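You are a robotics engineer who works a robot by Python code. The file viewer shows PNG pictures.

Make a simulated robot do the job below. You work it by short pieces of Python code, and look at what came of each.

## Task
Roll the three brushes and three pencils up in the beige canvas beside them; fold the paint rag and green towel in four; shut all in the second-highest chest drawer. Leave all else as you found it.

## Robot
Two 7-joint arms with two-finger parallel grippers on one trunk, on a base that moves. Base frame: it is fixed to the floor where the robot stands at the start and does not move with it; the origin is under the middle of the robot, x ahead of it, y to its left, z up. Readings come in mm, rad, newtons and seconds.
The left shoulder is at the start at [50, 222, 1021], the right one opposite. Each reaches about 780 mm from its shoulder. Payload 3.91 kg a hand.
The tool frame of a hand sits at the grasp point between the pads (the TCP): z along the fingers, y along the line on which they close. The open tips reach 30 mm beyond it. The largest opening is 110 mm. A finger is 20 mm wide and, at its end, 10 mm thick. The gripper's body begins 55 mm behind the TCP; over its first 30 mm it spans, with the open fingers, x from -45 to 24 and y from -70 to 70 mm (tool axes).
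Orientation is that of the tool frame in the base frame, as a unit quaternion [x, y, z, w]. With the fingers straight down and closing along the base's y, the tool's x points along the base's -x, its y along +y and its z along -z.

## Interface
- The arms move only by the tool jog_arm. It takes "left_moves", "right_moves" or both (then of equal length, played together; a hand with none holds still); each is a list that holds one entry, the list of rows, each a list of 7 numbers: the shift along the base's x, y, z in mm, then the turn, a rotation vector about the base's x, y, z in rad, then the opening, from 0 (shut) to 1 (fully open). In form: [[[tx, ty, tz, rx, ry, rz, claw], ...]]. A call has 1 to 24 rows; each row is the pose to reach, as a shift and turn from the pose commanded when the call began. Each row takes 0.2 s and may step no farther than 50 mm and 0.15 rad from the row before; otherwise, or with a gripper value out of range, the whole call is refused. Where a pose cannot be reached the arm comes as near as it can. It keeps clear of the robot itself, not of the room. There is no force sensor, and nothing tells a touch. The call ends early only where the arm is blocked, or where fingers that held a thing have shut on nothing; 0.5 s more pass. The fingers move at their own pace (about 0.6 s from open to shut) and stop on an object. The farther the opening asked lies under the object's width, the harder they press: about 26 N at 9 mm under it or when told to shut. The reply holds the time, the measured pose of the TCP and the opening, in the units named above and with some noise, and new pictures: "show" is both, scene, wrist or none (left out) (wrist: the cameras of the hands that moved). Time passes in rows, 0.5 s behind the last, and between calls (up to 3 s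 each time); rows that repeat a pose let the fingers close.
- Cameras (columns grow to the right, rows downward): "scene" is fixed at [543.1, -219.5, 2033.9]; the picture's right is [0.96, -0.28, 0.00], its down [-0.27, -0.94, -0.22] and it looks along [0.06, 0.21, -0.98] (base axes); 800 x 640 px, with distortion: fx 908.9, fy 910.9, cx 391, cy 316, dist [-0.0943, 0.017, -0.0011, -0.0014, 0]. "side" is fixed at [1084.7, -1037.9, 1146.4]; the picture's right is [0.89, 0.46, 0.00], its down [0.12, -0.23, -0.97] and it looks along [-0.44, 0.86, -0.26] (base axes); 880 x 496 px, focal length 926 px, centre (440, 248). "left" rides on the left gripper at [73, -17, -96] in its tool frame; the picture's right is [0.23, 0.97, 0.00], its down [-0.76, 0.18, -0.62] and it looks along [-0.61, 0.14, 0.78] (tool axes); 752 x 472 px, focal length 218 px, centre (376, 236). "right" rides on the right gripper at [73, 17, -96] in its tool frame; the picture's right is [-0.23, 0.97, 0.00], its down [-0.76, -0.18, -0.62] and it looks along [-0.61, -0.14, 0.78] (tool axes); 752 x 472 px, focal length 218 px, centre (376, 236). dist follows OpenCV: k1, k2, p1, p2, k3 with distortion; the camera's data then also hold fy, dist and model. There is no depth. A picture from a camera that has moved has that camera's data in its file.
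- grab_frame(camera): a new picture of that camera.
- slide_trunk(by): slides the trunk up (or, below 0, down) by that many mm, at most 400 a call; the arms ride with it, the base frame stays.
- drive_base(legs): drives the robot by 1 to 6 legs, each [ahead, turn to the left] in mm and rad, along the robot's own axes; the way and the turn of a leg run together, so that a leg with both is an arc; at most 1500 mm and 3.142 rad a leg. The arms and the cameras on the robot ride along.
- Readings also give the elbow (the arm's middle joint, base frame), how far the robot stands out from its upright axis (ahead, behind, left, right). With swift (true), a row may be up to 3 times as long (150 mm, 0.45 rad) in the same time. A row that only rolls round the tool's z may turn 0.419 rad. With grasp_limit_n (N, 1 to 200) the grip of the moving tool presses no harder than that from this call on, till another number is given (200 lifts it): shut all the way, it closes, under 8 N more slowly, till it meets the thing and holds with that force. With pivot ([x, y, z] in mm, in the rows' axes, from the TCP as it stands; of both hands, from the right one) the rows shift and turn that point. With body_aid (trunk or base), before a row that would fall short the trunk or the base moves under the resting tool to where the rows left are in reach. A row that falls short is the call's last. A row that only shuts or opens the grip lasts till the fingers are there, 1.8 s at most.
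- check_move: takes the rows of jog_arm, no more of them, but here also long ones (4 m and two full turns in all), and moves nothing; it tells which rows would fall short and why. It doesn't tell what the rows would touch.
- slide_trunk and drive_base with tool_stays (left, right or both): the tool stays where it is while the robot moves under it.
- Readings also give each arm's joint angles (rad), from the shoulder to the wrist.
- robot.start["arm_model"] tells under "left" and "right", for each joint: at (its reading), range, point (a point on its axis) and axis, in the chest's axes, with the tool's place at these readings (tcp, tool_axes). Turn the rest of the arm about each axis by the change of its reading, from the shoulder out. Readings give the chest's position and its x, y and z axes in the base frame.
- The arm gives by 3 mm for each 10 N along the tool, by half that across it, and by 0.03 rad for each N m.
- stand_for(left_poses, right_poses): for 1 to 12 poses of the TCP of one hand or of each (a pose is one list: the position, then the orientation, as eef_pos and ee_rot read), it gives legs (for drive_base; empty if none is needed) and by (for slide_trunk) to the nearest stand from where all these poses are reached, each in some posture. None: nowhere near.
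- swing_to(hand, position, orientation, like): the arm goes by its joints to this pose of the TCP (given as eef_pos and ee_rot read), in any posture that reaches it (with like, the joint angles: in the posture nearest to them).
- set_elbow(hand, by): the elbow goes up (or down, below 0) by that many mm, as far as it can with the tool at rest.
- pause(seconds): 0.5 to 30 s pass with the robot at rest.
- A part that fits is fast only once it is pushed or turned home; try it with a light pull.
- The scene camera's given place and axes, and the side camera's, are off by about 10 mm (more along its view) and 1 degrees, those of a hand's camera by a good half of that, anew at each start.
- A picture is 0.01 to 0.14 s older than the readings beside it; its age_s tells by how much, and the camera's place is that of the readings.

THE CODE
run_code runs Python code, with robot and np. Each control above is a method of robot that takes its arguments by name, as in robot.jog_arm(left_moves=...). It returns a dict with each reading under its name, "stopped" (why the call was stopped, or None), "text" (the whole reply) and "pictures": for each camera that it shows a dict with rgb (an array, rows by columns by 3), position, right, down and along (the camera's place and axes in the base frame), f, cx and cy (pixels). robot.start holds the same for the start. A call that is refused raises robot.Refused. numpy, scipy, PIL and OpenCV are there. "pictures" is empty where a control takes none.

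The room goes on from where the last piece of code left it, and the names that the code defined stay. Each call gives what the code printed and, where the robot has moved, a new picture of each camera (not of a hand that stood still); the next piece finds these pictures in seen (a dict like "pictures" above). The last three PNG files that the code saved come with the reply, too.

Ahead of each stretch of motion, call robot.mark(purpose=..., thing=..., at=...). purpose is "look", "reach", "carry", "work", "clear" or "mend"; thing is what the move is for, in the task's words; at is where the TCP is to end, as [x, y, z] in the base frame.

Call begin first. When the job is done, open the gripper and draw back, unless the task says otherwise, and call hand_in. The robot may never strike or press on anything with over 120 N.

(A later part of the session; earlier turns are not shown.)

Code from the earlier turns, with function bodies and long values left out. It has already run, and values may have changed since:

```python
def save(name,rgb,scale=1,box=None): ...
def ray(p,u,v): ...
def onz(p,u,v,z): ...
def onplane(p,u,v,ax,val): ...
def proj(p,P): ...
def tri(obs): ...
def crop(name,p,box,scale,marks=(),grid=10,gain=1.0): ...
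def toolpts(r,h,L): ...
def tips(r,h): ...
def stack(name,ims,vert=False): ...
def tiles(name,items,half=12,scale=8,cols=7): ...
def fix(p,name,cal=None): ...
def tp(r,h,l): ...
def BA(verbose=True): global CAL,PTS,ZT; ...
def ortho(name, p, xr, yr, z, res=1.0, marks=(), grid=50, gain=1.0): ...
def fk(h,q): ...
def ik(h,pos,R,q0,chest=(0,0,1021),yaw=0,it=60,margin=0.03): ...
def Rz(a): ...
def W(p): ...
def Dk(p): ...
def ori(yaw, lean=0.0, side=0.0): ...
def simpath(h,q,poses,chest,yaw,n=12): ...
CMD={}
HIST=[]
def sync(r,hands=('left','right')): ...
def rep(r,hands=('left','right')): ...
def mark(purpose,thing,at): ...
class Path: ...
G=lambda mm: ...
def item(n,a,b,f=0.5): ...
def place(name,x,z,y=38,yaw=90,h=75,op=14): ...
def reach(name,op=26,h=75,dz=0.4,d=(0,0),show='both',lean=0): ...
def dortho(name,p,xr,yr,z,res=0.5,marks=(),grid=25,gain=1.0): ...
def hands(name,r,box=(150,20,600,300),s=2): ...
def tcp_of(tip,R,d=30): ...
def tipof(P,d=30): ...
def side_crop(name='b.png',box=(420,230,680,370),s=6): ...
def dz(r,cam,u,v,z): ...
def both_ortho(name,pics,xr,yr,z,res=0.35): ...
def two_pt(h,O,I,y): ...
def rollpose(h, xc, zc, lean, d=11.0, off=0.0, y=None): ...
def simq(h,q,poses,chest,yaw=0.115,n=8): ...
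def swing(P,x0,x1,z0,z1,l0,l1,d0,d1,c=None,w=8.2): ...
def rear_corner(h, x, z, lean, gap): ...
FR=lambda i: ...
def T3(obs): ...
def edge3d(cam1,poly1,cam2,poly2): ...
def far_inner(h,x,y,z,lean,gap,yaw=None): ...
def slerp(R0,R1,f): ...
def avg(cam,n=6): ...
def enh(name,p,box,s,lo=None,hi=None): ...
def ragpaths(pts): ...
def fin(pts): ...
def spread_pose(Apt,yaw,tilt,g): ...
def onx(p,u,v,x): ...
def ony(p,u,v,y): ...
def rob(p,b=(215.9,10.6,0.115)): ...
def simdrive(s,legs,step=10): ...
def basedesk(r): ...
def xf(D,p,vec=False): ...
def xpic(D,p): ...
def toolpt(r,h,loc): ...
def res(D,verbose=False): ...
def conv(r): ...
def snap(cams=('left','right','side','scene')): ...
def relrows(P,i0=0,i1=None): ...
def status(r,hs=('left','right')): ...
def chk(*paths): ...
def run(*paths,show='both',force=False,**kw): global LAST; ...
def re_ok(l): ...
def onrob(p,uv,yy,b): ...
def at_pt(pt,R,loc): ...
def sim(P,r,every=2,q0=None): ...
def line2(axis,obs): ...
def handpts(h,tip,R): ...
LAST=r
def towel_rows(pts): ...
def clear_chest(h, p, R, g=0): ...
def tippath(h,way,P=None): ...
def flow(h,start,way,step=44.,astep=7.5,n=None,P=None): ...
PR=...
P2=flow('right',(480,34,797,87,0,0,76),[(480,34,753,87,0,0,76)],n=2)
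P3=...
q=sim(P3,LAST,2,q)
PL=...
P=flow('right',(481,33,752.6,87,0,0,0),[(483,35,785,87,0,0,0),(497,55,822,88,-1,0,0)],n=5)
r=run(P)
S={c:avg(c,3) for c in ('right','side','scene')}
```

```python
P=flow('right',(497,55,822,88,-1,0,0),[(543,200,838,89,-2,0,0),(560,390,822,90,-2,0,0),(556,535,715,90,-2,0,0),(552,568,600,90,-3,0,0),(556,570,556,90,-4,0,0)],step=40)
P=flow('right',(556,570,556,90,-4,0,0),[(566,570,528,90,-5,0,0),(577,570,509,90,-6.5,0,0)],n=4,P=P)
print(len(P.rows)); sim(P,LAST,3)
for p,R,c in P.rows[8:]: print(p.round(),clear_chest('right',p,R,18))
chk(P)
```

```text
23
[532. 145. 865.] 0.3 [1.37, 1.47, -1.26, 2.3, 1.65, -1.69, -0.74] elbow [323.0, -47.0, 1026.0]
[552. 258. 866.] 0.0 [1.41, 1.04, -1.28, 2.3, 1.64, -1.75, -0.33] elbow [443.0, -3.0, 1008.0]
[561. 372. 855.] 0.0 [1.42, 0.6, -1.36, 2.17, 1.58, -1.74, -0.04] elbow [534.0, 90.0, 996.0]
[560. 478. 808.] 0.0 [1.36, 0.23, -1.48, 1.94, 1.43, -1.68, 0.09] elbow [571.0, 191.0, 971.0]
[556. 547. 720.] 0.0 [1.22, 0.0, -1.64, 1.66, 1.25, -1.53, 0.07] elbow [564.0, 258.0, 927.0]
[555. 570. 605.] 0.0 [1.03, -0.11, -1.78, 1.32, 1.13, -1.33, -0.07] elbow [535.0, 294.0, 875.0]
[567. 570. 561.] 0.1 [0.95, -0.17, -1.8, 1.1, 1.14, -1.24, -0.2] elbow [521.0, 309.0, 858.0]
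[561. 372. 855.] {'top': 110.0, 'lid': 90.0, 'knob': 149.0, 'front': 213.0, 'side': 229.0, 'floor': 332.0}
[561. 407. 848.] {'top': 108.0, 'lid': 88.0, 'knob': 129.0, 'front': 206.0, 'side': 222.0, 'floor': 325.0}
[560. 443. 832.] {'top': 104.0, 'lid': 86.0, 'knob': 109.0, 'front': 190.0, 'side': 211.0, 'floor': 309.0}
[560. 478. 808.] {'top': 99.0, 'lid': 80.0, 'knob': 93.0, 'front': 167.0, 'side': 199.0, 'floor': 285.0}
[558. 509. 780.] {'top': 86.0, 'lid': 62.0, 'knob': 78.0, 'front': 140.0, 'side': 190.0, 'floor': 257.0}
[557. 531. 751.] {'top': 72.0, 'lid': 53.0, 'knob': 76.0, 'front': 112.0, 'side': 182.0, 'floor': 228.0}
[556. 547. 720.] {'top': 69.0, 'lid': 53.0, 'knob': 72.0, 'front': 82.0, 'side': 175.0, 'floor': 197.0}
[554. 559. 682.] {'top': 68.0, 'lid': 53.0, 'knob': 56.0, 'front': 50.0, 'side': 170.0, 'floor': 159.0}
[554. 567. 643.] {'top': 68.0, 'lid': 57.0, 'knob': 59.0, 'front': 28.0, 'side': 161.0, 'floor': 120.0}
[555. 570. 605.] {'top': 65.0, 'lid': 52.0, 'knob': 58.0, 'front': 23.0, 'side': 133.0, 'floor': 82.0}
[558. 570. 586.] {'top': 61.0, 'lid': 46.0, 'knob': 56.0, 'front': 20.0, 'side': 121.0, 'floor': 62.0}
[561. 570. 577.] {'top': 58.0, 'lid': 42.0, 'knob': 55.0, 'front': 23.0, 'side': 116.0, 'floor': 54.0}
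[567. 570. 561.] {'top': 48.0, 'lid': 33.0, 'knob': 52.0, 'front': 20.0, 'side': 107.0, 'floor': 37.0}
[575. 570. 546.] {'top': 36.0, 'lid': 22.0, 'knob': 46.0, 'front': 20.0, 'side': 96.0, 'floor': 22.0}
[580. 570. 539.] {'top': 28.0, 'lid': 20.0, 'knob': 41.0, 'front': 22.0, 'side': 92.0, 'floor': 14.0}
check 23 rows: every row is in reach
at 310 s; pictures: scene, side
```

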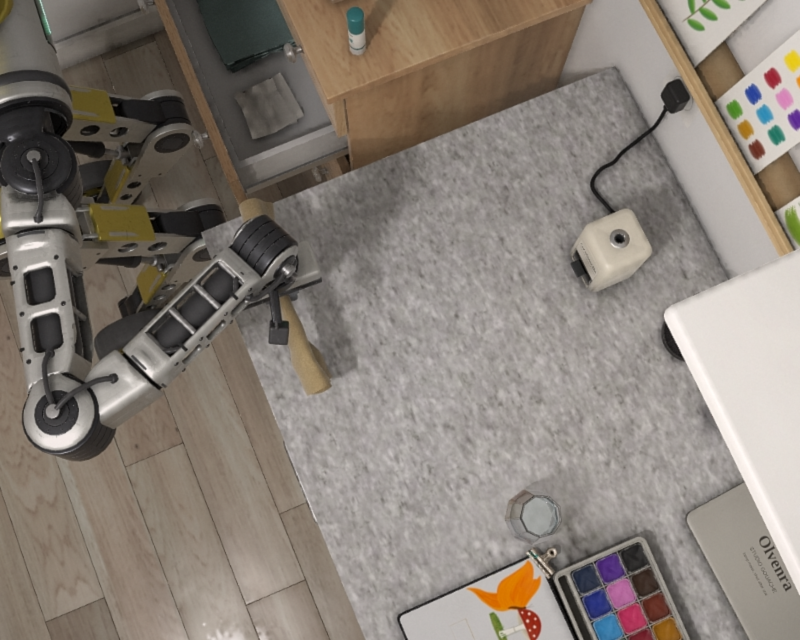

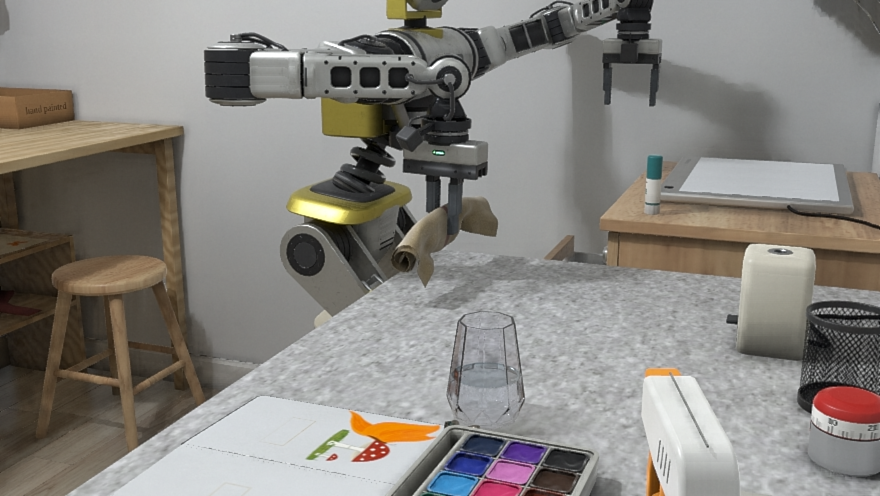

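```python
P=flow('right',(497,55,822,88,-1,0,0),[(543,200,838,89,-2,0,0),(560,390,822,90,-2,0,0),(556,535,715,90,-2,0,0),(552,568,600,90,-3,0,0),(554,570,562,90,-4,0,0)],step=40)
r=run(P)
S={c:avg(c,3) for c in ('right','left','scene')}
dortho('a.png',fix(S['right'],'right'),(480,720),(380,760),500,0.33,gain=1.4)
enh('b.png',S['left'],(270,0,430,270),4)
```

```text
check 19 rows: every row is in reach
right desk [556.3 569.8 591.3] err [ 0.2 -0.2 -0.6] rot 0.001 gap 18.0 q [1.02, -0.13, -1.81, 1.26, 1.15, -1.29, -0.09] elbow [532. 298. 872.]
t 318.6 stopped None base [244.737, 470.745, -0.033] chest z 1029.4
at 320 s; pictures: scene, right, side, a.png, b.png
```

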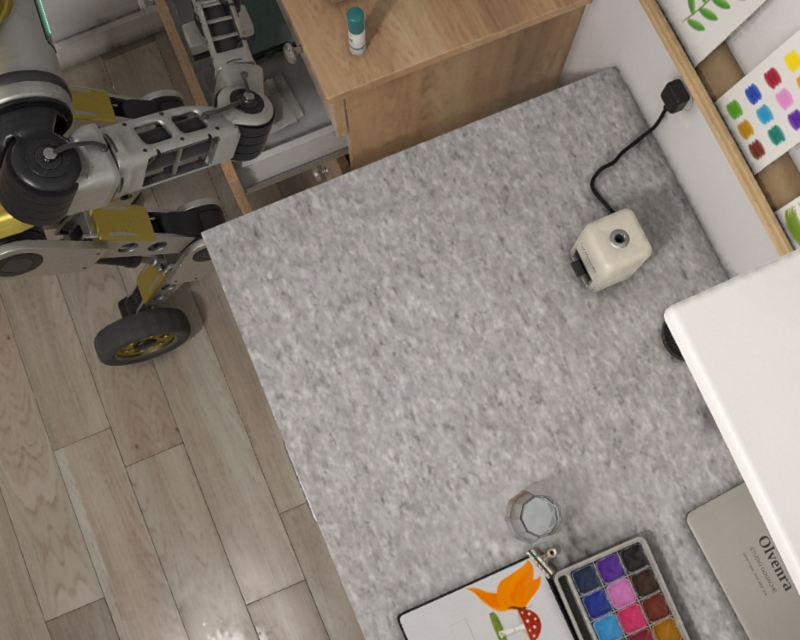

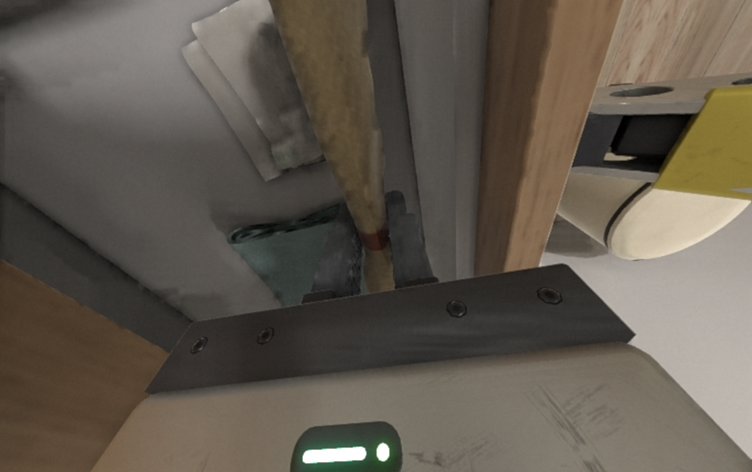

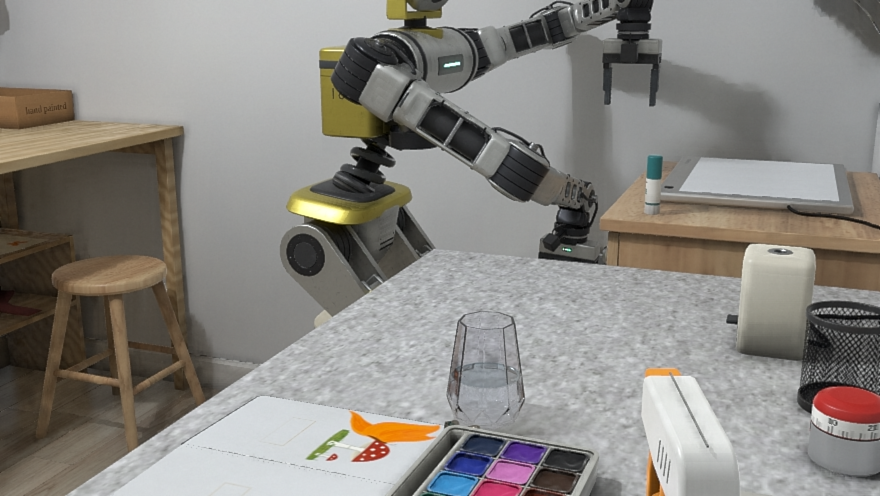

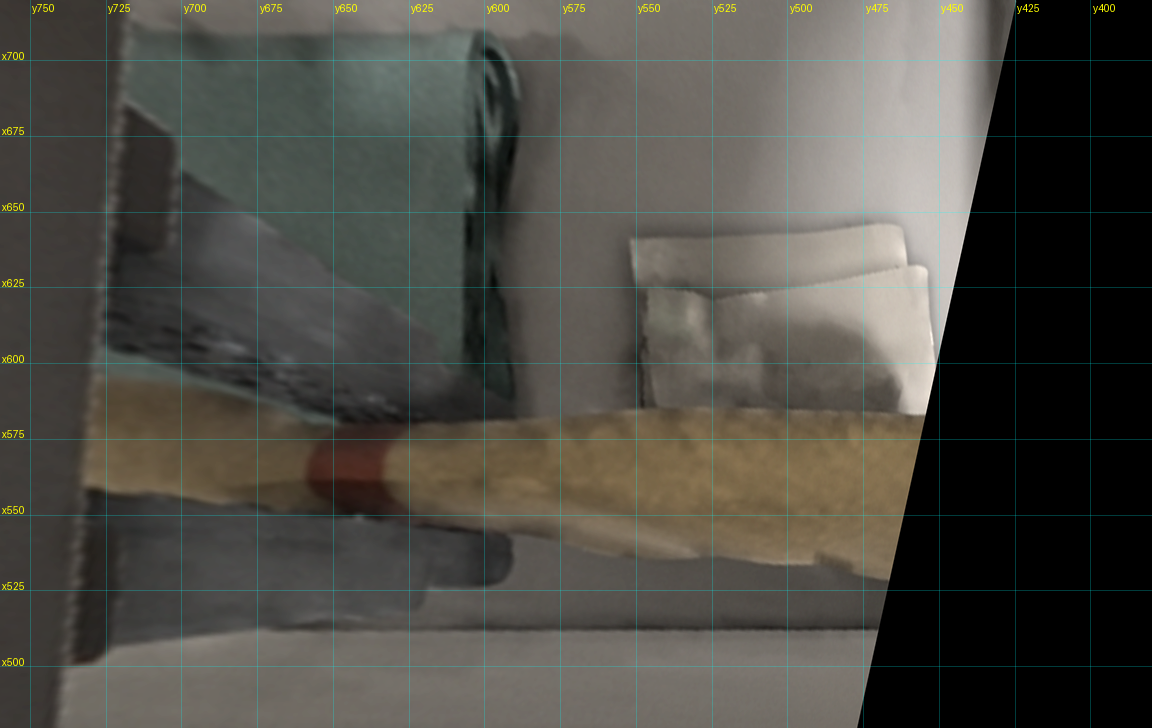

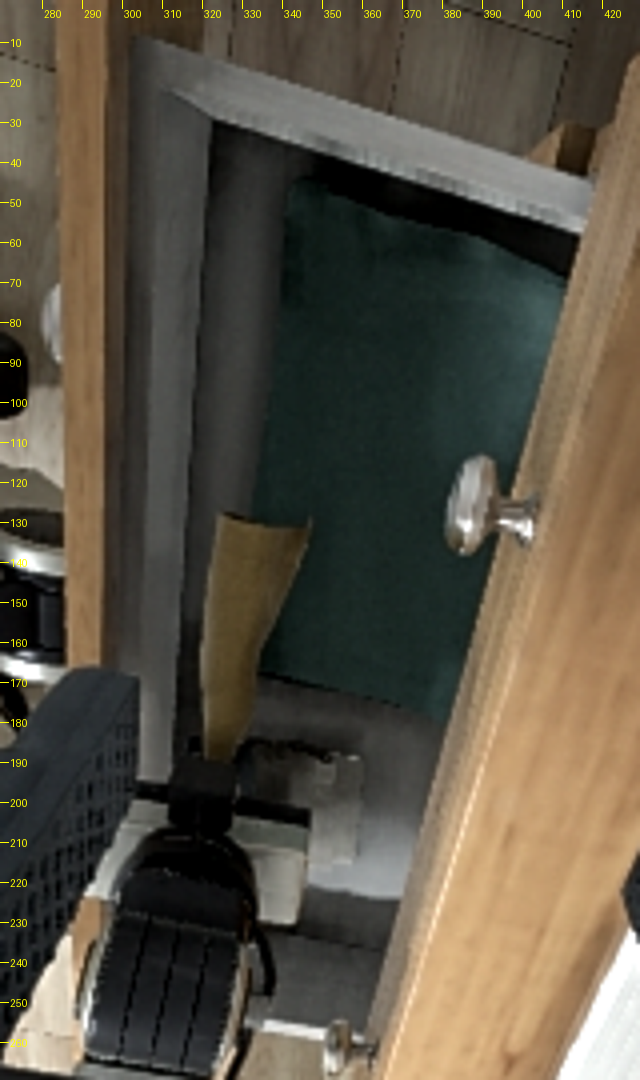

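```python
P=flow('right',(554,570,562,90,-4,0,0),[(564,570,532,90,-5,0,0),(578,570,511,90,-7,0,0)],n=5)
print(clear_chest('right',P.p,P.R,50))
r=run(P)
S={c:avg(c,3) for c in ('right','left','scene')}
dortho('a.png',fix(S['right'],'right'),(480,720),(380,760),505,0.33,gain=1.4)
enh('b.png',S['left'],(290,100,400,240),7)
```

```text
{'top': 25.0, 'lid': 17.0, 'knob': 39.0, 'front': 25.0, 'side': 93.0, 'floor': 14.0}
check 5 rows: every row is in reach
right desk [581.5 570.1 540.2] err [-0.2  0.1 -0.6] rot 0.005 gap 18.0 q [0.92, -0.22, -1.79, 0.9, 1.2, -1.2, -0.35] elbow [511. 327. 852.]
t 324.9 stopped None base [244.737, 470.745, -0.033] chest z 1029.4
at 326 s; pictures: scene, right, side, a.png, b.png
```

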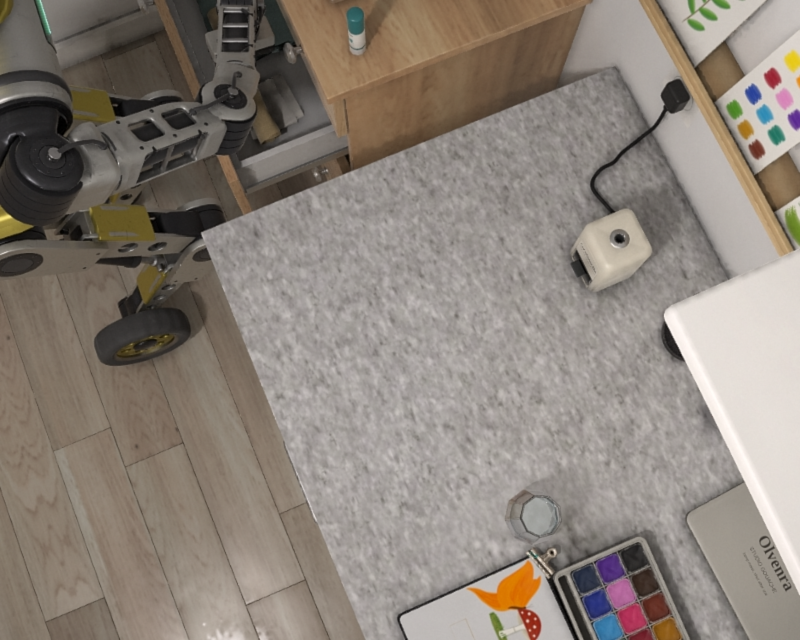

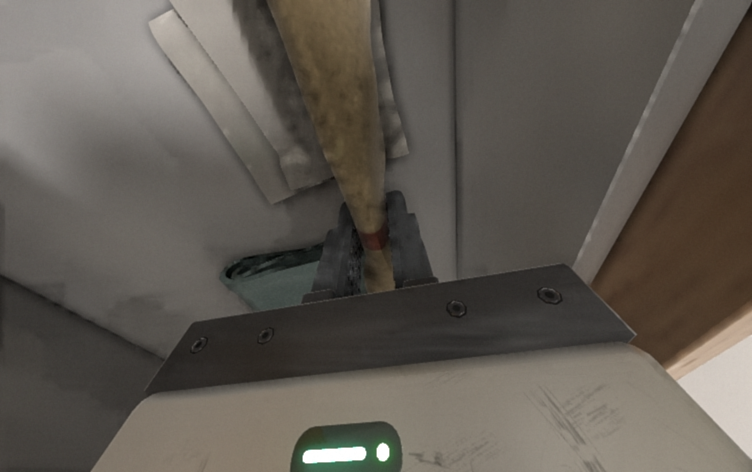

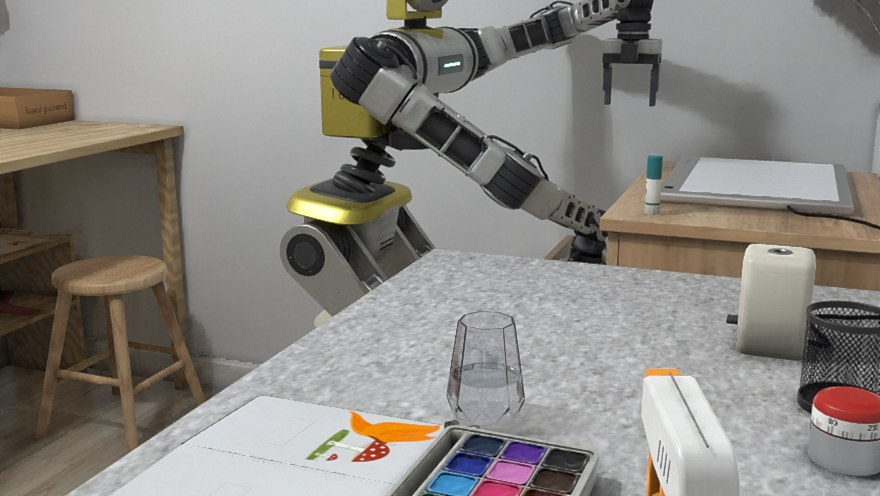

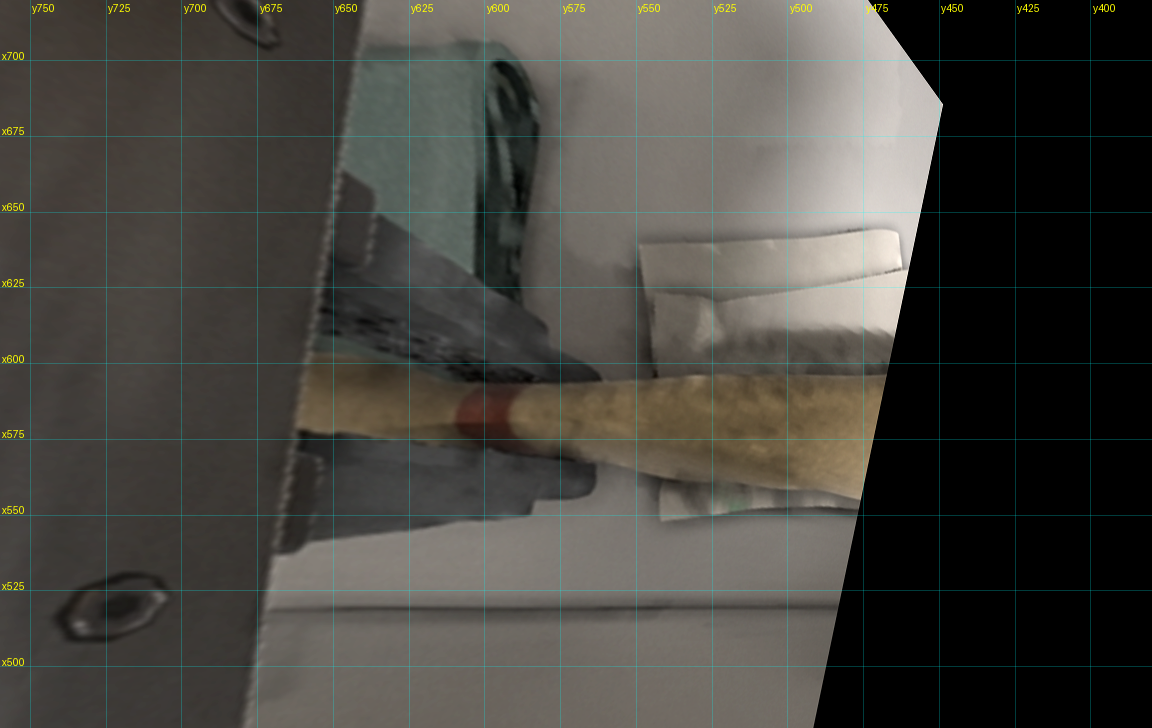

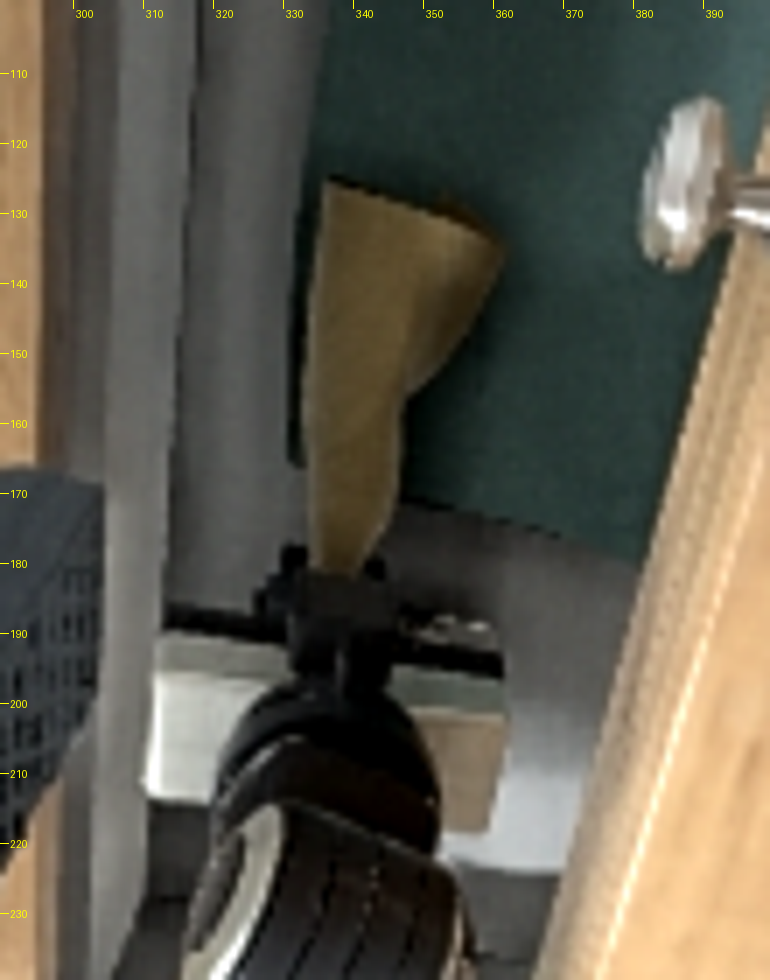

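```python
print(tipof(Path('right')), CMD['right']['c'], LAST['right_finger_gap'])
way=[(580,570,509,90,-6.5,0,26,1),(583,570,509,90,-5.5,0,38,1),(586,570,510,90,-4.5,0,52,1),(586,570,512,90,-4,0,62,1),(584,570,545,90,-3,0,64,1),(580,570,580,90,-1,0,64,1),(566,575,620,90,1,0,64,1),(556,578,640,90,2,0,64,1)]
for w in way:
    R=ori(*w[3:6]); print(w,clear_chest('right',tcp_of(w[:3],R),R,w[6]))
```

```text
[578. 570. 511.] 0.0 18.0
(580, 570, 509, 90, -6.5, 0, 26, 1) {'top': 25.0, 'lid': 19.0, 'knob': 39.0, 'front': 25.0, 'side': 92.0, 'floor': 14.0}
(583, 570, 509, 90, -5.5, 0, 38, 1) {'top': 26.0, 'lid': 18.0, 'knob': 39.0, 'front': 27.0, 'side': 92.0, 'floor': 14.0}
(586, 570, 510, 90, -4.5, 0, 52, 1) {'top': 28.0, 'lid': 18.0, 'knob': 40.0, 'front': 28.0, 'side': 93.0, 'floor': 15.0}
(586, 570, 512, 90, -4, 0, 62, 1) {'top': 30.0, 'lid': 18.0, 'knob': 41.0, 'front': 28.0, 'side': 94.0, 'floor': 17.0}
(584, 570, 545, 90, -3, 0, 64, 1) {'top': 35.0, 'lid': 22.0, 'knob': 46.0, 'front': 25.0, 'side': 114.0, 'floor': 50.0}
(580, 570, 580, 90, -1, 0, 64, 1) {'top': 44.0, 'lid': 35.0, 'knob': 50.0, 'front': 26.0, 'side': 137.0, 'floor': 87.0}
(566, 575, 620, 90, 1, 0, 64, 1) {'top': 62.0, 'lid': 50.0, 'knob': 62.0, 'front': 25.0, 'side': 171.0, 'floor': 127.0}
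(556, 578, 640, 90, 2, 0, 64, 1) {'top': 74.0, 'lid': 61.0, 'knob': 71.0, 'front': 26.0, 'side': 184.0, 'floor': 146.0}
at 326 s; pictures: none, as the robot has not moved
```

```python
P=tippath('right',way)
mark('clear','canvas roll',W(P.p))
r=run(P,grasp_limit_n=200)
S={c:avg(c,4) for c in ('right','left','scene')}
dortho('a.png',fix(S['right'],'right'),(480,720),(380,760),512,0.33,gain=1.4)
enh('b.png',S['left'],(290,100,400,260),6)
dortho('c.png',fix(S['scene'],'scene'),(480,720),(380,760),512,0.33,gain=1.5)
```

```text
check 9 rows: every row is in reach
right desk [555.  577.9 669.6] err [ 0.1 -0.1 -0.4] rot 0.008 gap 64.8 q [1.18, -0.12, -1.76, 1.5, 1.16, -1.42, 0.09] elbow [555. 295. 913.]
t 328.9 stopped None base [244.737, 470.745, -0.033] chest z 1028.8
at 329 s; pictures: scene, right, side, a.png, b.png, c.png
```

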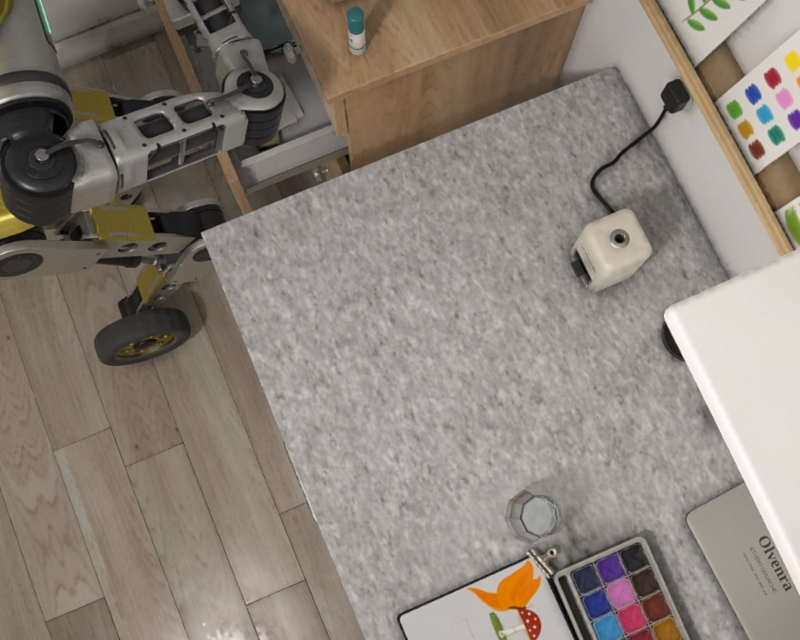

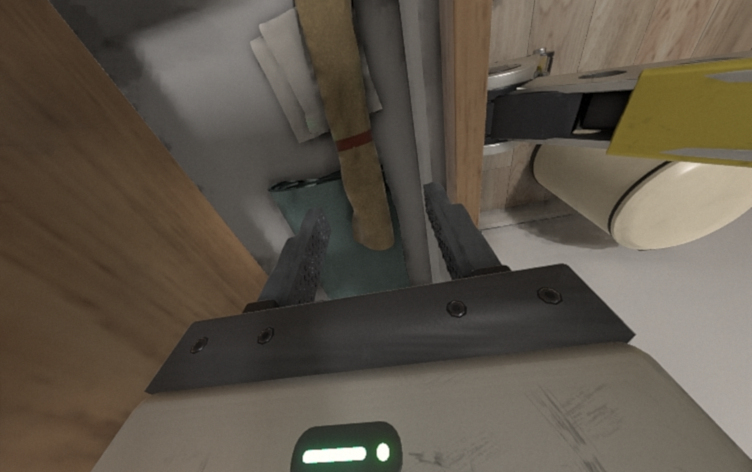

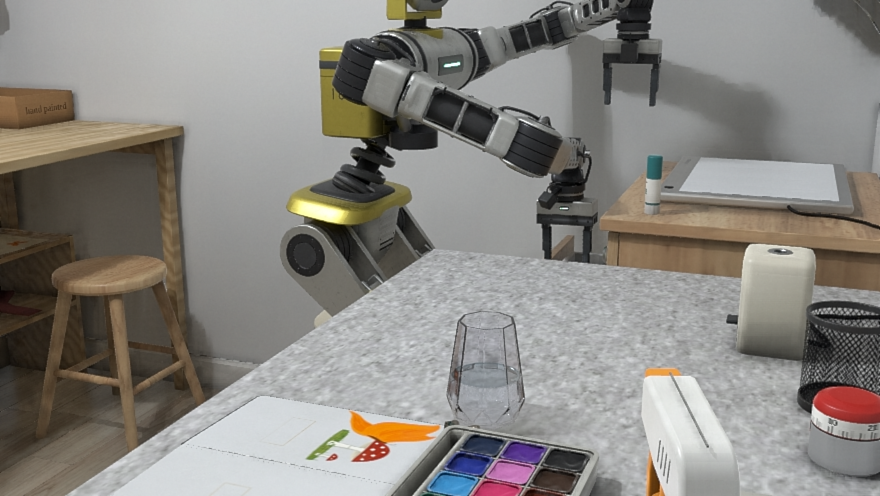

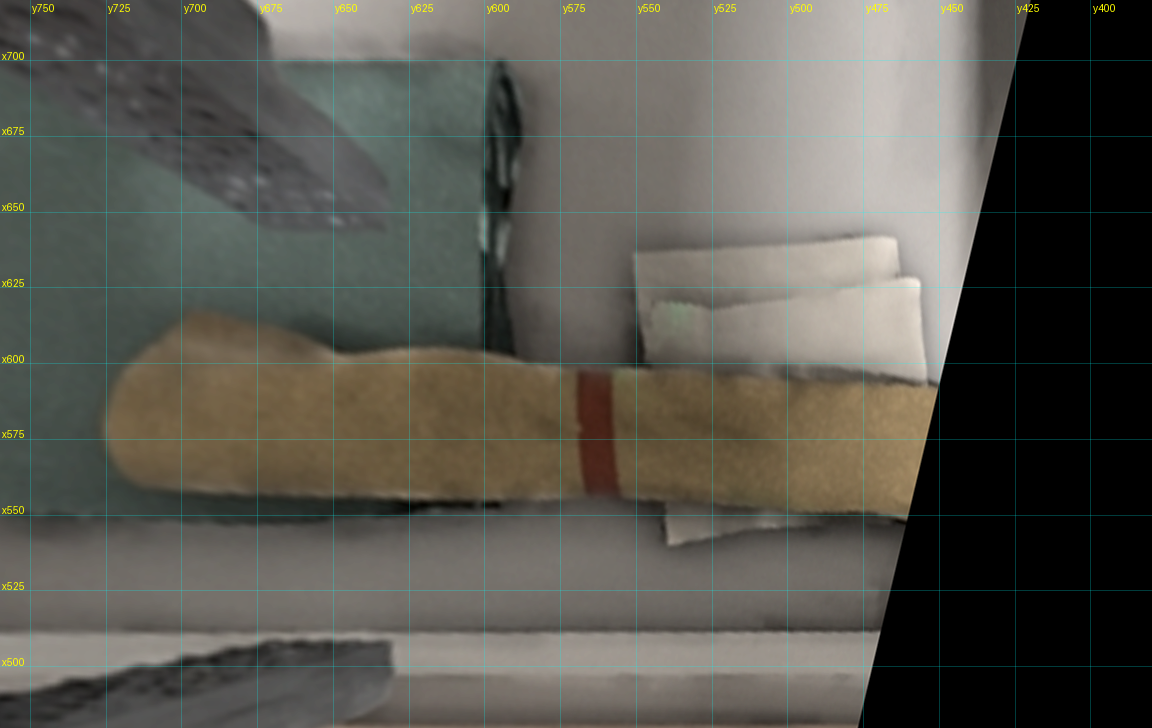

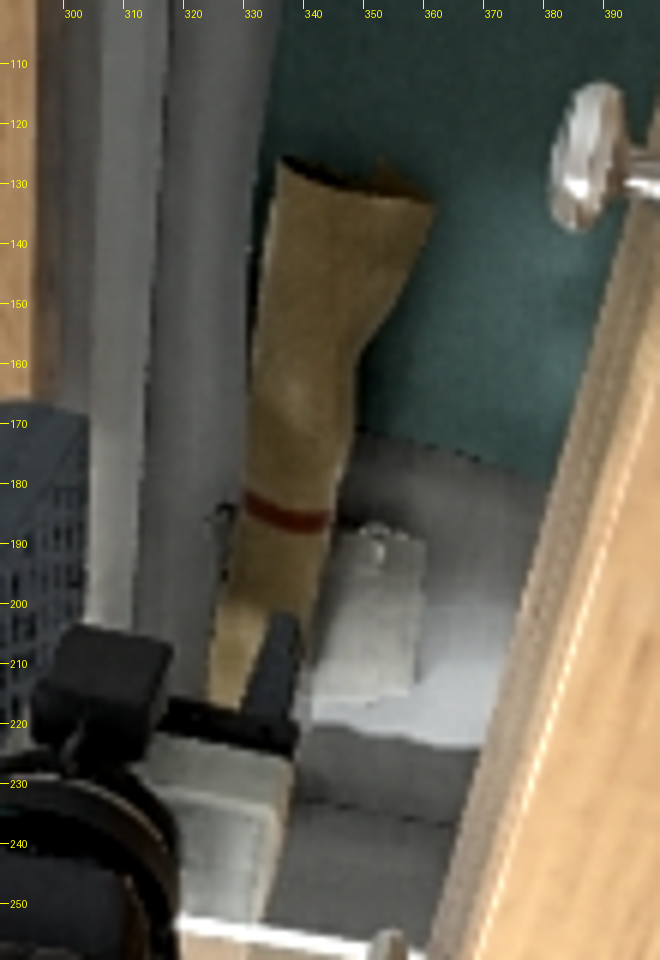

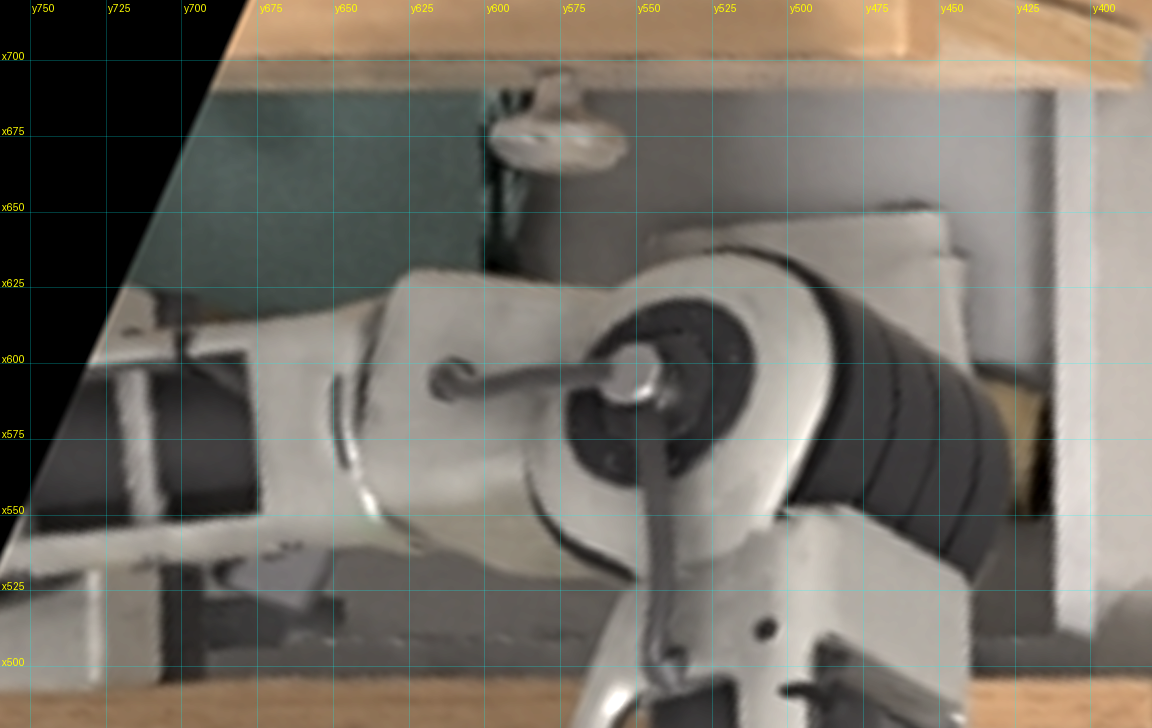

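```python
print(LAST['stands out'])
PA=flow('right',(556,578,640,90,2,0,64),[(500,600,655,90,7,0,25),(460,618,640,90,12,0,0),(458,622,597,90,14,0,0)])
print(len(PA.rows)); q=sim(PA,LAST,1)
for p,R,c in PA.rows: print(p.round(),clear_chest('right',p,R,c*110))
print(chk(PA))
PB=flow('right',(458,622,597,90,14,0,0),[(500,622,595,90,18,0,0),(590,622,592,90,29,0,0),(676,622,588,90,39,0,0)],step=22)
print(len(PB.rows)); q=sim(PB,LAST,2,q)
for p,R,c in PB.rows[-5:]: print(p.round(),clear_chest('right',p,R,0))
PAB=flow('right',(556,578,640,90,2,0,64),[(500,600,655,90,7,0,25),(460,618,640,90,12,0,0),(458,622,597,90,14,0,0)])
PAB=flow('right',(458,622,597,90,14,0,0),[(500,622,595,90,18,0,0),(590,622,592,90,29,0,0),(676,622,588,90,39,0,0)],step=22,P=PAB)
print(chk(PAB))
R_=fix(S['right'],'right'); Sc=fix(HIST[-6]['pictures']['scene'],'scene'); L_=fix(S['left'],'left')
enh('a.png',S['left'],(0,40,330,300),3)
```

```text
[440.0, 290.0, 560.0, 290.0]
5
[537. 584. 678.] 0.0 [1.18, -0.14, -1.77, 1.56, 1.13, -1.44, 0.17] elbow [555.0, 301.0, 915.0]
[501. 598. 685.] 0.0 [1.17, -0.21, -1.81, 1.64, 1.06, -1.49, 0.32] elbow [550.0, 321.0, 913.0]
[462. 614. 676.] 0.1 [1.13, -0.31, -1.88, 1.66, 0.97, -1.54, 0.47] elbow [536.0, 350.0, 905.0]
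[452. 621. 650.] 0.1 [1.05, -0.35, -1.95, 1.6, 0.87, -1.53, 0.5] elbow [522.0, 361.0, 888.0]
[451. 622. 626.] 0.0 [0.99, -0.35, -1.98, 1.54, 0.81, -1.5, 0.48] elbow [512.0, 361.0, 872.0]
[537. 584. 678.] {'top': 93.0, 'lid': 81.0, 'knob': 90.0, 'front': 30.0, 'side': 192.0, 'floor': 154.0}
[501. 598. 685.] {'top': 132.0, 'lid': 120.0, 'knob': 129.0, 'front': 35.0, 'side': 208.0, 'floor': 160.0}
[462. 614. 676.] {'top': 177.0, 'lid': 166.0, 'knob': 171.0, 'front': 32.0, 'side': 222.0, 'floor': 152.0}
[452. 621. 650.] {'top': 190.0, 'lid': 184.0, 'knob': 177.0, 'front': 15.0, 'side': 211.0, 'floor': 126.0}
[451. 622. 626.] {'top': 191.0, 'lid': 192.0, 'knob': 178.0, 'front': 14.0, 'side': 198.0, 'floor': 102.0}
check 5 rows: right hand would fall short: row 5 (row 5: the arm would meet the robot's body; short by 25.0 mm and 0.017 rad; the last pose is in reach with the trunk moved by -100.0 mm; with body_aid the robot looks for a place from which the rows are in reach)
False
11
[482. 622. 624.] 0.0 [1.02, -0.34, -1.98, 1.49, 0.79, -1.47, 0.44] elbow [518.0, 358.0, 879.0]
[523. 622. 622.] 0.0 [1.06, -0.34, -2.0, 1.42, 0.74, -1.43, 0.41] elbow [523.0, 357.0, 886.0]
[564. 622. 619.] 0.0 [1.08, -0.34, -2.02, 1.34, 0.69, -1.38, 0.38] elbow [526.0, 357.0, 892.0]
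[606. 622. 616.] 0.2 [1.09, -0.35, -2.04, 1.23, 0.63, -1.32, 0.36] elbow [527.0, 360.0, 895.0]
[647. 622. 612.] 0.2 [1.05, -0.35, -2.01, 1.1, 0.52, -1.27, 0.29] elbow [520.0, 361.0, 885.0]
[585. 622. 618.] {'top': 74.0, 'lid': 97.0, 'knob': 93.0, 'front': 25.0, 'side': 166.0, 'floor': 94.0}
[606. 622. 616.] {'top': 54.0, 'lid': 85.0, 'knob': 86.0, 'front': 36.0, 'side': 162.0, 'floor': 93.0}
[626. 622. 614.] {'top': 36.0, 'lid': 73.0, 'knob': 82.0, 'front': 49.0, 'side': 159.0, 'floor': 91.0}
[647. 622. 612.] {'top': 19.0, 'lid': 63.0, 'knob': 67.0, 'front': 61.0, 'side': 156.0, 'floor': 90.0}
[657. 622. 611.] {'top': 12.0, 'lid': 59.0, 'knob': 59.0, 'front': 66.0, 'side': 154.0, 'floor': 89.0}
check 16 rows: right hand would fall short: row 5 (row 5: the arm would meet the robot's body; short by 25.0 mm and 0.017 rad; another posture of the arm reaches the last pose; with body_aid the robot looks for a place from which the rows are in reach)
False
at 329 s; pictures: scene, side, a.png
```

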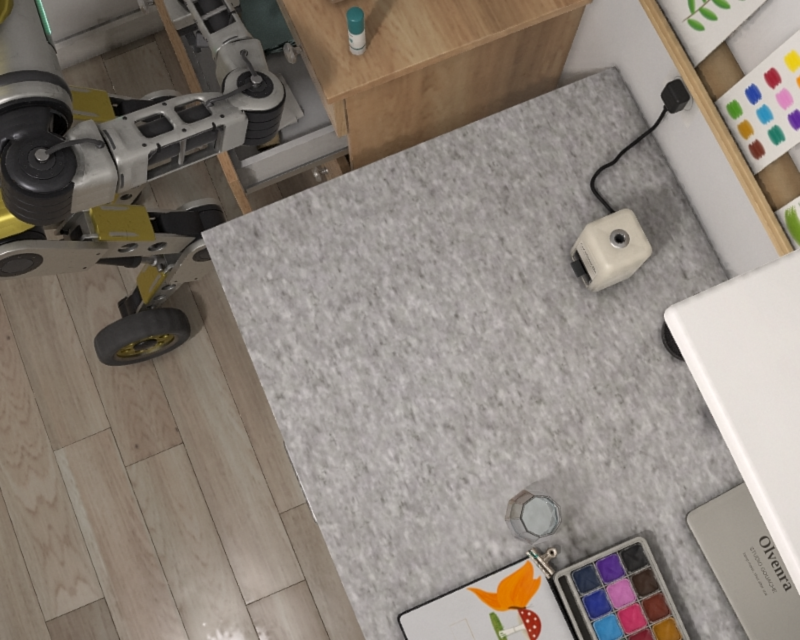

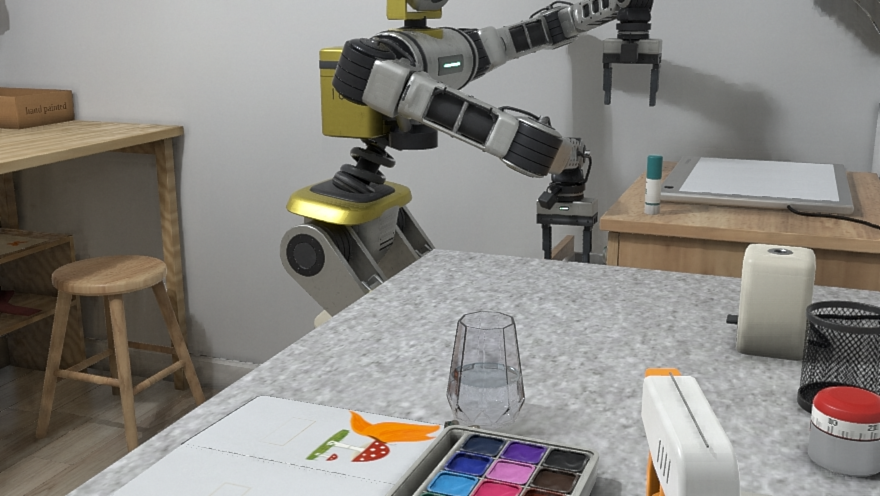

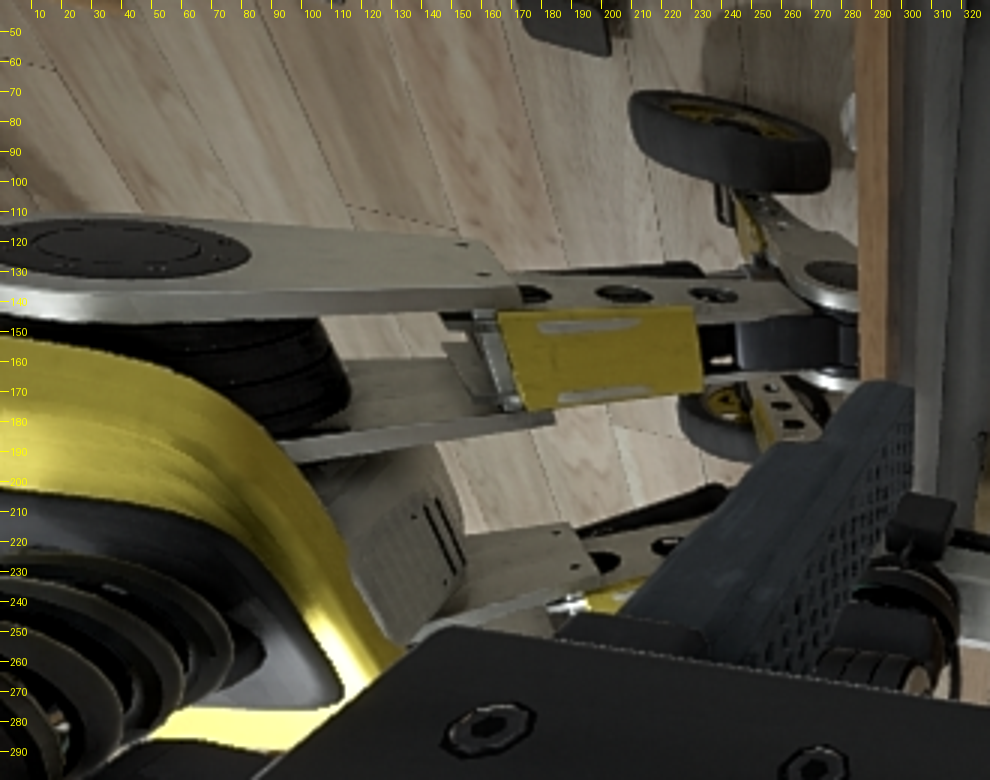

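```python
def push(y,sd,l0=12,z0=598,x0=461,l1=39,xe=676,z1=590):
    P=flow('right',(556,578,640,90,2,0,64),[(505,(578+y)/2,654,90,l0*0.5,sd*0.5,25),(x0+3,y,638,90,l0-2,sd,0),(x0,y,z0,90,l0,sd,0)],n=6)
    n0=len(P.rows)
    P=flow('right',(x0,y,z0,90,l0,sd,0),[(500,y,z0-1,90,l0+5,sd,0),(590,y,(z0+z1)/2,90,(l0+l1)/2+3,sd,0),(xe,y,z1,90,l1,sd,0)],step=22,P=P)
    return P,n0
for y,sd in ((622,15),(590,12),(570,0),(570,12),(540,0),(650,25)):
    P,n0=push(y,sd); print(y,sd,end=' '); chk(P)
```

```text
622 15 check 17 rows: right hand would fall short: row 6 (row 6: the arm would meet the robot's body; short by 8.0 mm and 0.0 rad; another posture of the arm reaches the last pose; with body_aid the robot looks for a place from which the rows are in reach)
590 12 check 17 rows: right hand would fall short: row 6 (row 6: the arm would meet the robot's body; short by 4.0 mm and 0.0 rad; another posture of the arm reaches the last pose; with body_aid the robot looks for a place from which the rows are in reach)
570 0 check 17 rows: right hand would fall short: row 6 (row 6: the arm would meet the robot's body; short by 3.0 mm and 0.0 rad; another posture of the arm reaches the last pose; with body_aid the robot looks for a place from which the rows are in reach)
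570 12 check 17 rows: every row is in reach
540 0 check 17 rows: every row is in reach
650 25 check 17 rows: right hand would fall short: row 6, 7, 8 (row 6: the arm would meet the robot's body; short by 15.0 mm and 0.017 rad; another posture of the arm reaches the last pose; with body_aid the robot looks for a place from which the rows are in reach)
at 329 s; pictures: scene, side
```

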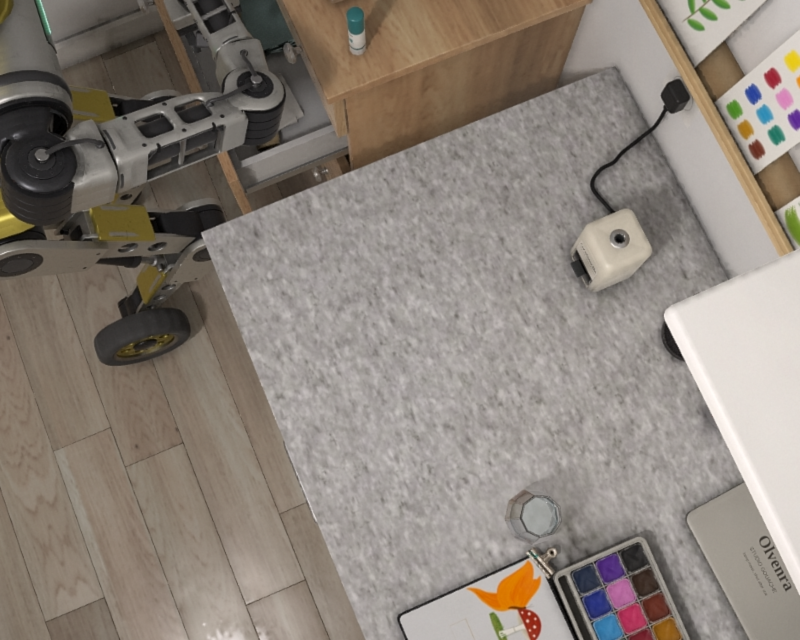

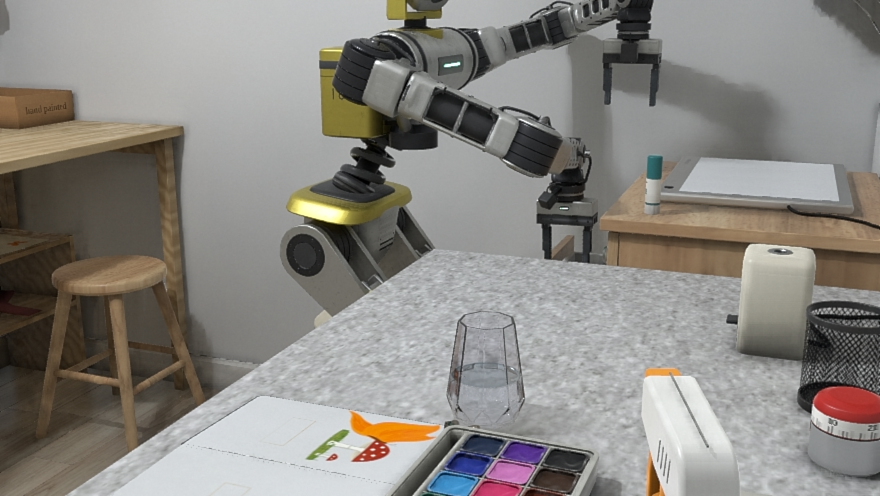

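```python
P,n0=push(566,9,l0=12,z0=601,x0=464,l1=45,xe=680,z1=586)
chk(P); sim(P,LAST,2)
for p,R,c in P.rows: print(p.round(),clear_chest('right',p,R,c*110))
```

```text
check 17 rows: every row is in reach
[515. 572. 683.] 0.1 [1.18, -0.07, -1.79, 1.73, 1.05, -1.43, 0.28] elbow [557.0, 281.0, 912.0]
[463. 561. 669.] 0.0 [1.11, -0.04, -1.9, 1.94, 0.81, -1.42, 0.52] elbow [548.0, 271.0, 892.0]
[458. 561. 630.] 0.0 [1.04, -0.06, -1.99, 1.87, 0.68, -1.37, 0.56] elbow [537.0, 276.0, 873.0]
[488. 562. 629.] 0.0 [1.07, -0.05, -2.0, 1.83, 0.64, -1.36, 0.55] elbow [541.0, 275.0, 880.0]
[528. 562. 625.] 0.0 [1.1, -0.06, -2.02, 1.76, 0.56, -1.34, 0.55] elbow [545.0, 275.0, 886.0]
[569. 562. 620.] 0.0 [1.11, -0.07, -2.05, 1.67, 0.46, -1.32, 0.56] elbow [546.0, 279.0, 888.0]
[609. 562. 614.] 0.0 [1.11, -0.09, -2.07, 1.56, 0.38, -1.28, 0.57] elbow [545.0, 284.0, 889.0]
[649. 563. 608.] 0.1 [1.1, -0.11, -2.1, 1.42, 0.29, -1.23, 0.59] elbow [543.0, 291.0, 887.0]
[542. 576. 677.] {'top': 88.0, 'lid': 75.0, 'knob': 79.0, 'front': 29.0, 'side': 185.0, 'floor': 152.0}
[515. 572. 683.] {'top': 117.0, 'lid': 104.0, 'knob': 99.0, 'front': 33.0, 'side': 184.0, 'floor': 158.0}
[488. 567. 682.] {'top': 146.0, 'lid': 134.0, 'knob': 122.0, 'front': 33.0, 'side': 180.0, 'floor': 156.0}
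[463. 561. 669.] {'top': 174.0, 'lid': 164.0, 'knob': 145.0, 'front': 23.0, 'side': 169.0, 'floor': 144.0}
[459. 561. 647.] {'top': 180.0, 'lid': 174.0, 'knob': 151.0, 'front': 8.0, 'side': 153.0, 'floor': 122.0}
[458. 561. 630.] {'top': 182.0, 'lid': 179.0, 'knob': 152.0, 'front': 8.0, 'side': 141.0, 'floor': 105.0}
[468. 561. 630.] {'top': 173.0, 'lid': 172.0, 'knob': 144.0, 'front': 0.0, 'side': 137.0, 'floor': 105.0}
[488. 562. 629.] {'top': 157.0, 'lid': 157.0, 'knob': 127.0, 'front': 0.0, 'side': 130.0, 'floor': 103.0}
[508. 562. 627.] {'top': 141.0, 'lid': 144.0, 'knob': 112.0, 'front': 0.0, 'side': 124.0, 'floor': 102.0}
[528. 562. 625.] {'top': 125.0, 'lid': 131.0, 'knob': 97.0, 'front': 13.0, 'side': 119.0, 'floor': 100.0}
[548. 562. 622.] {'top': 109.0, 'lid': 119.0, 'knob': 82.0, 'front': 27.0, 'side': 115.0, 'floor': 97.0}
[569. 562. 620.] {'top': 89.0, 'lid': 108.0, 'knob': 68.0, 'front': 19.0, 'side': 107.0, 'floor': 95.0}
[589. 562. 617.] {'top': 69.0, 'lid': 97.0, 'knob': 54.0, 'front': 19.0, 'side': 99.0, 'floor': 93.0}
[609. 562. 614.] {'top': 49.0, 'lid': 87.0, 'knob': 42.0, 'front': 30.0, 'side': 93.0, 'floor': 91.0}
[629. 562. 611.] {'top': 32.0, 'lid': 79.0, 'knob': 33.0, 'front': 40.0, 'side': 88.0, 'floor': 88.0}
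[649. 563. 608.] {'top': 18.0, 'lid': 72.0, 'knob': 29.0, 'front': 47.0, 'side': 83.0, 'floor': 86.0}
[659. 563. 607.] {'top': 12.0, 'lid': 68.0, 'knob': 28.0, 'front': 51.0, 'side': 81.0, 'floor': 85.0}
at 329 s; pictures: scene, side
```

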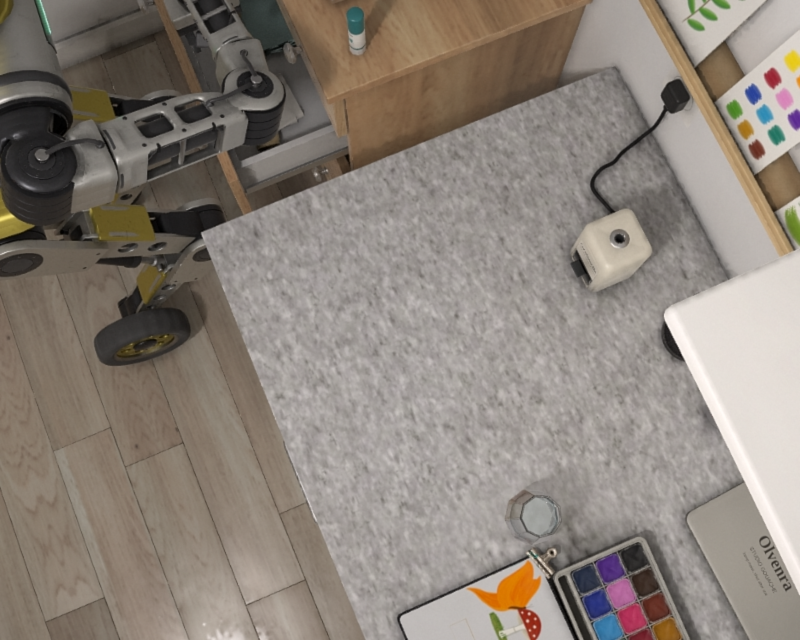

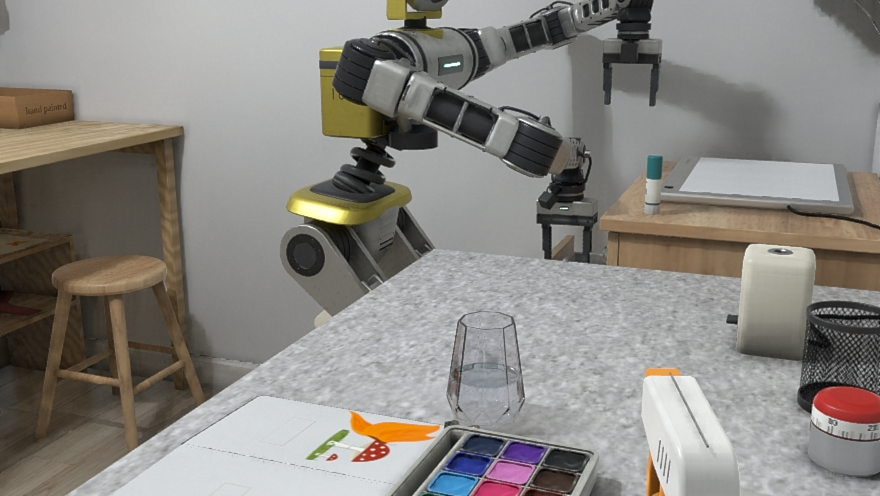

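```python
y,sd=566,9
P=flow('right',(556,578,640,90,2,0,64),[(522,574,652,90,4.5,3,0),(467,y,638,90,10,sd,0),(464,y,601,90,12,sd,0)],n=6)
mark('reach','second-highest chest drawer',W(P.p))
r=run(P)
S={c:avg(c,3) for c in ('right','left','scene')}
enh('b.png',S['left'],(270,0,430,270),4)
dortho('c.png',fix(S['scene'],'scene'),(480,720),(380,760),512,0.33,gain=1.5)
```

```text
check 6 rows: every row is in reach
right desk [458.  561.4 628.8] err [ 0.2  0.  -1.2] rot 0.007 gap 0.0 q [1.05, -0.06, -2.0, 1.86, 0.69, -1.36, 0.55] elbow [537. 276. 874.]
t 330.6 stopped None base [244.737, 470.745, -0.033] chest z 1029.2
at 331 s; pictures: scene, right, side, b.png, c.png
```

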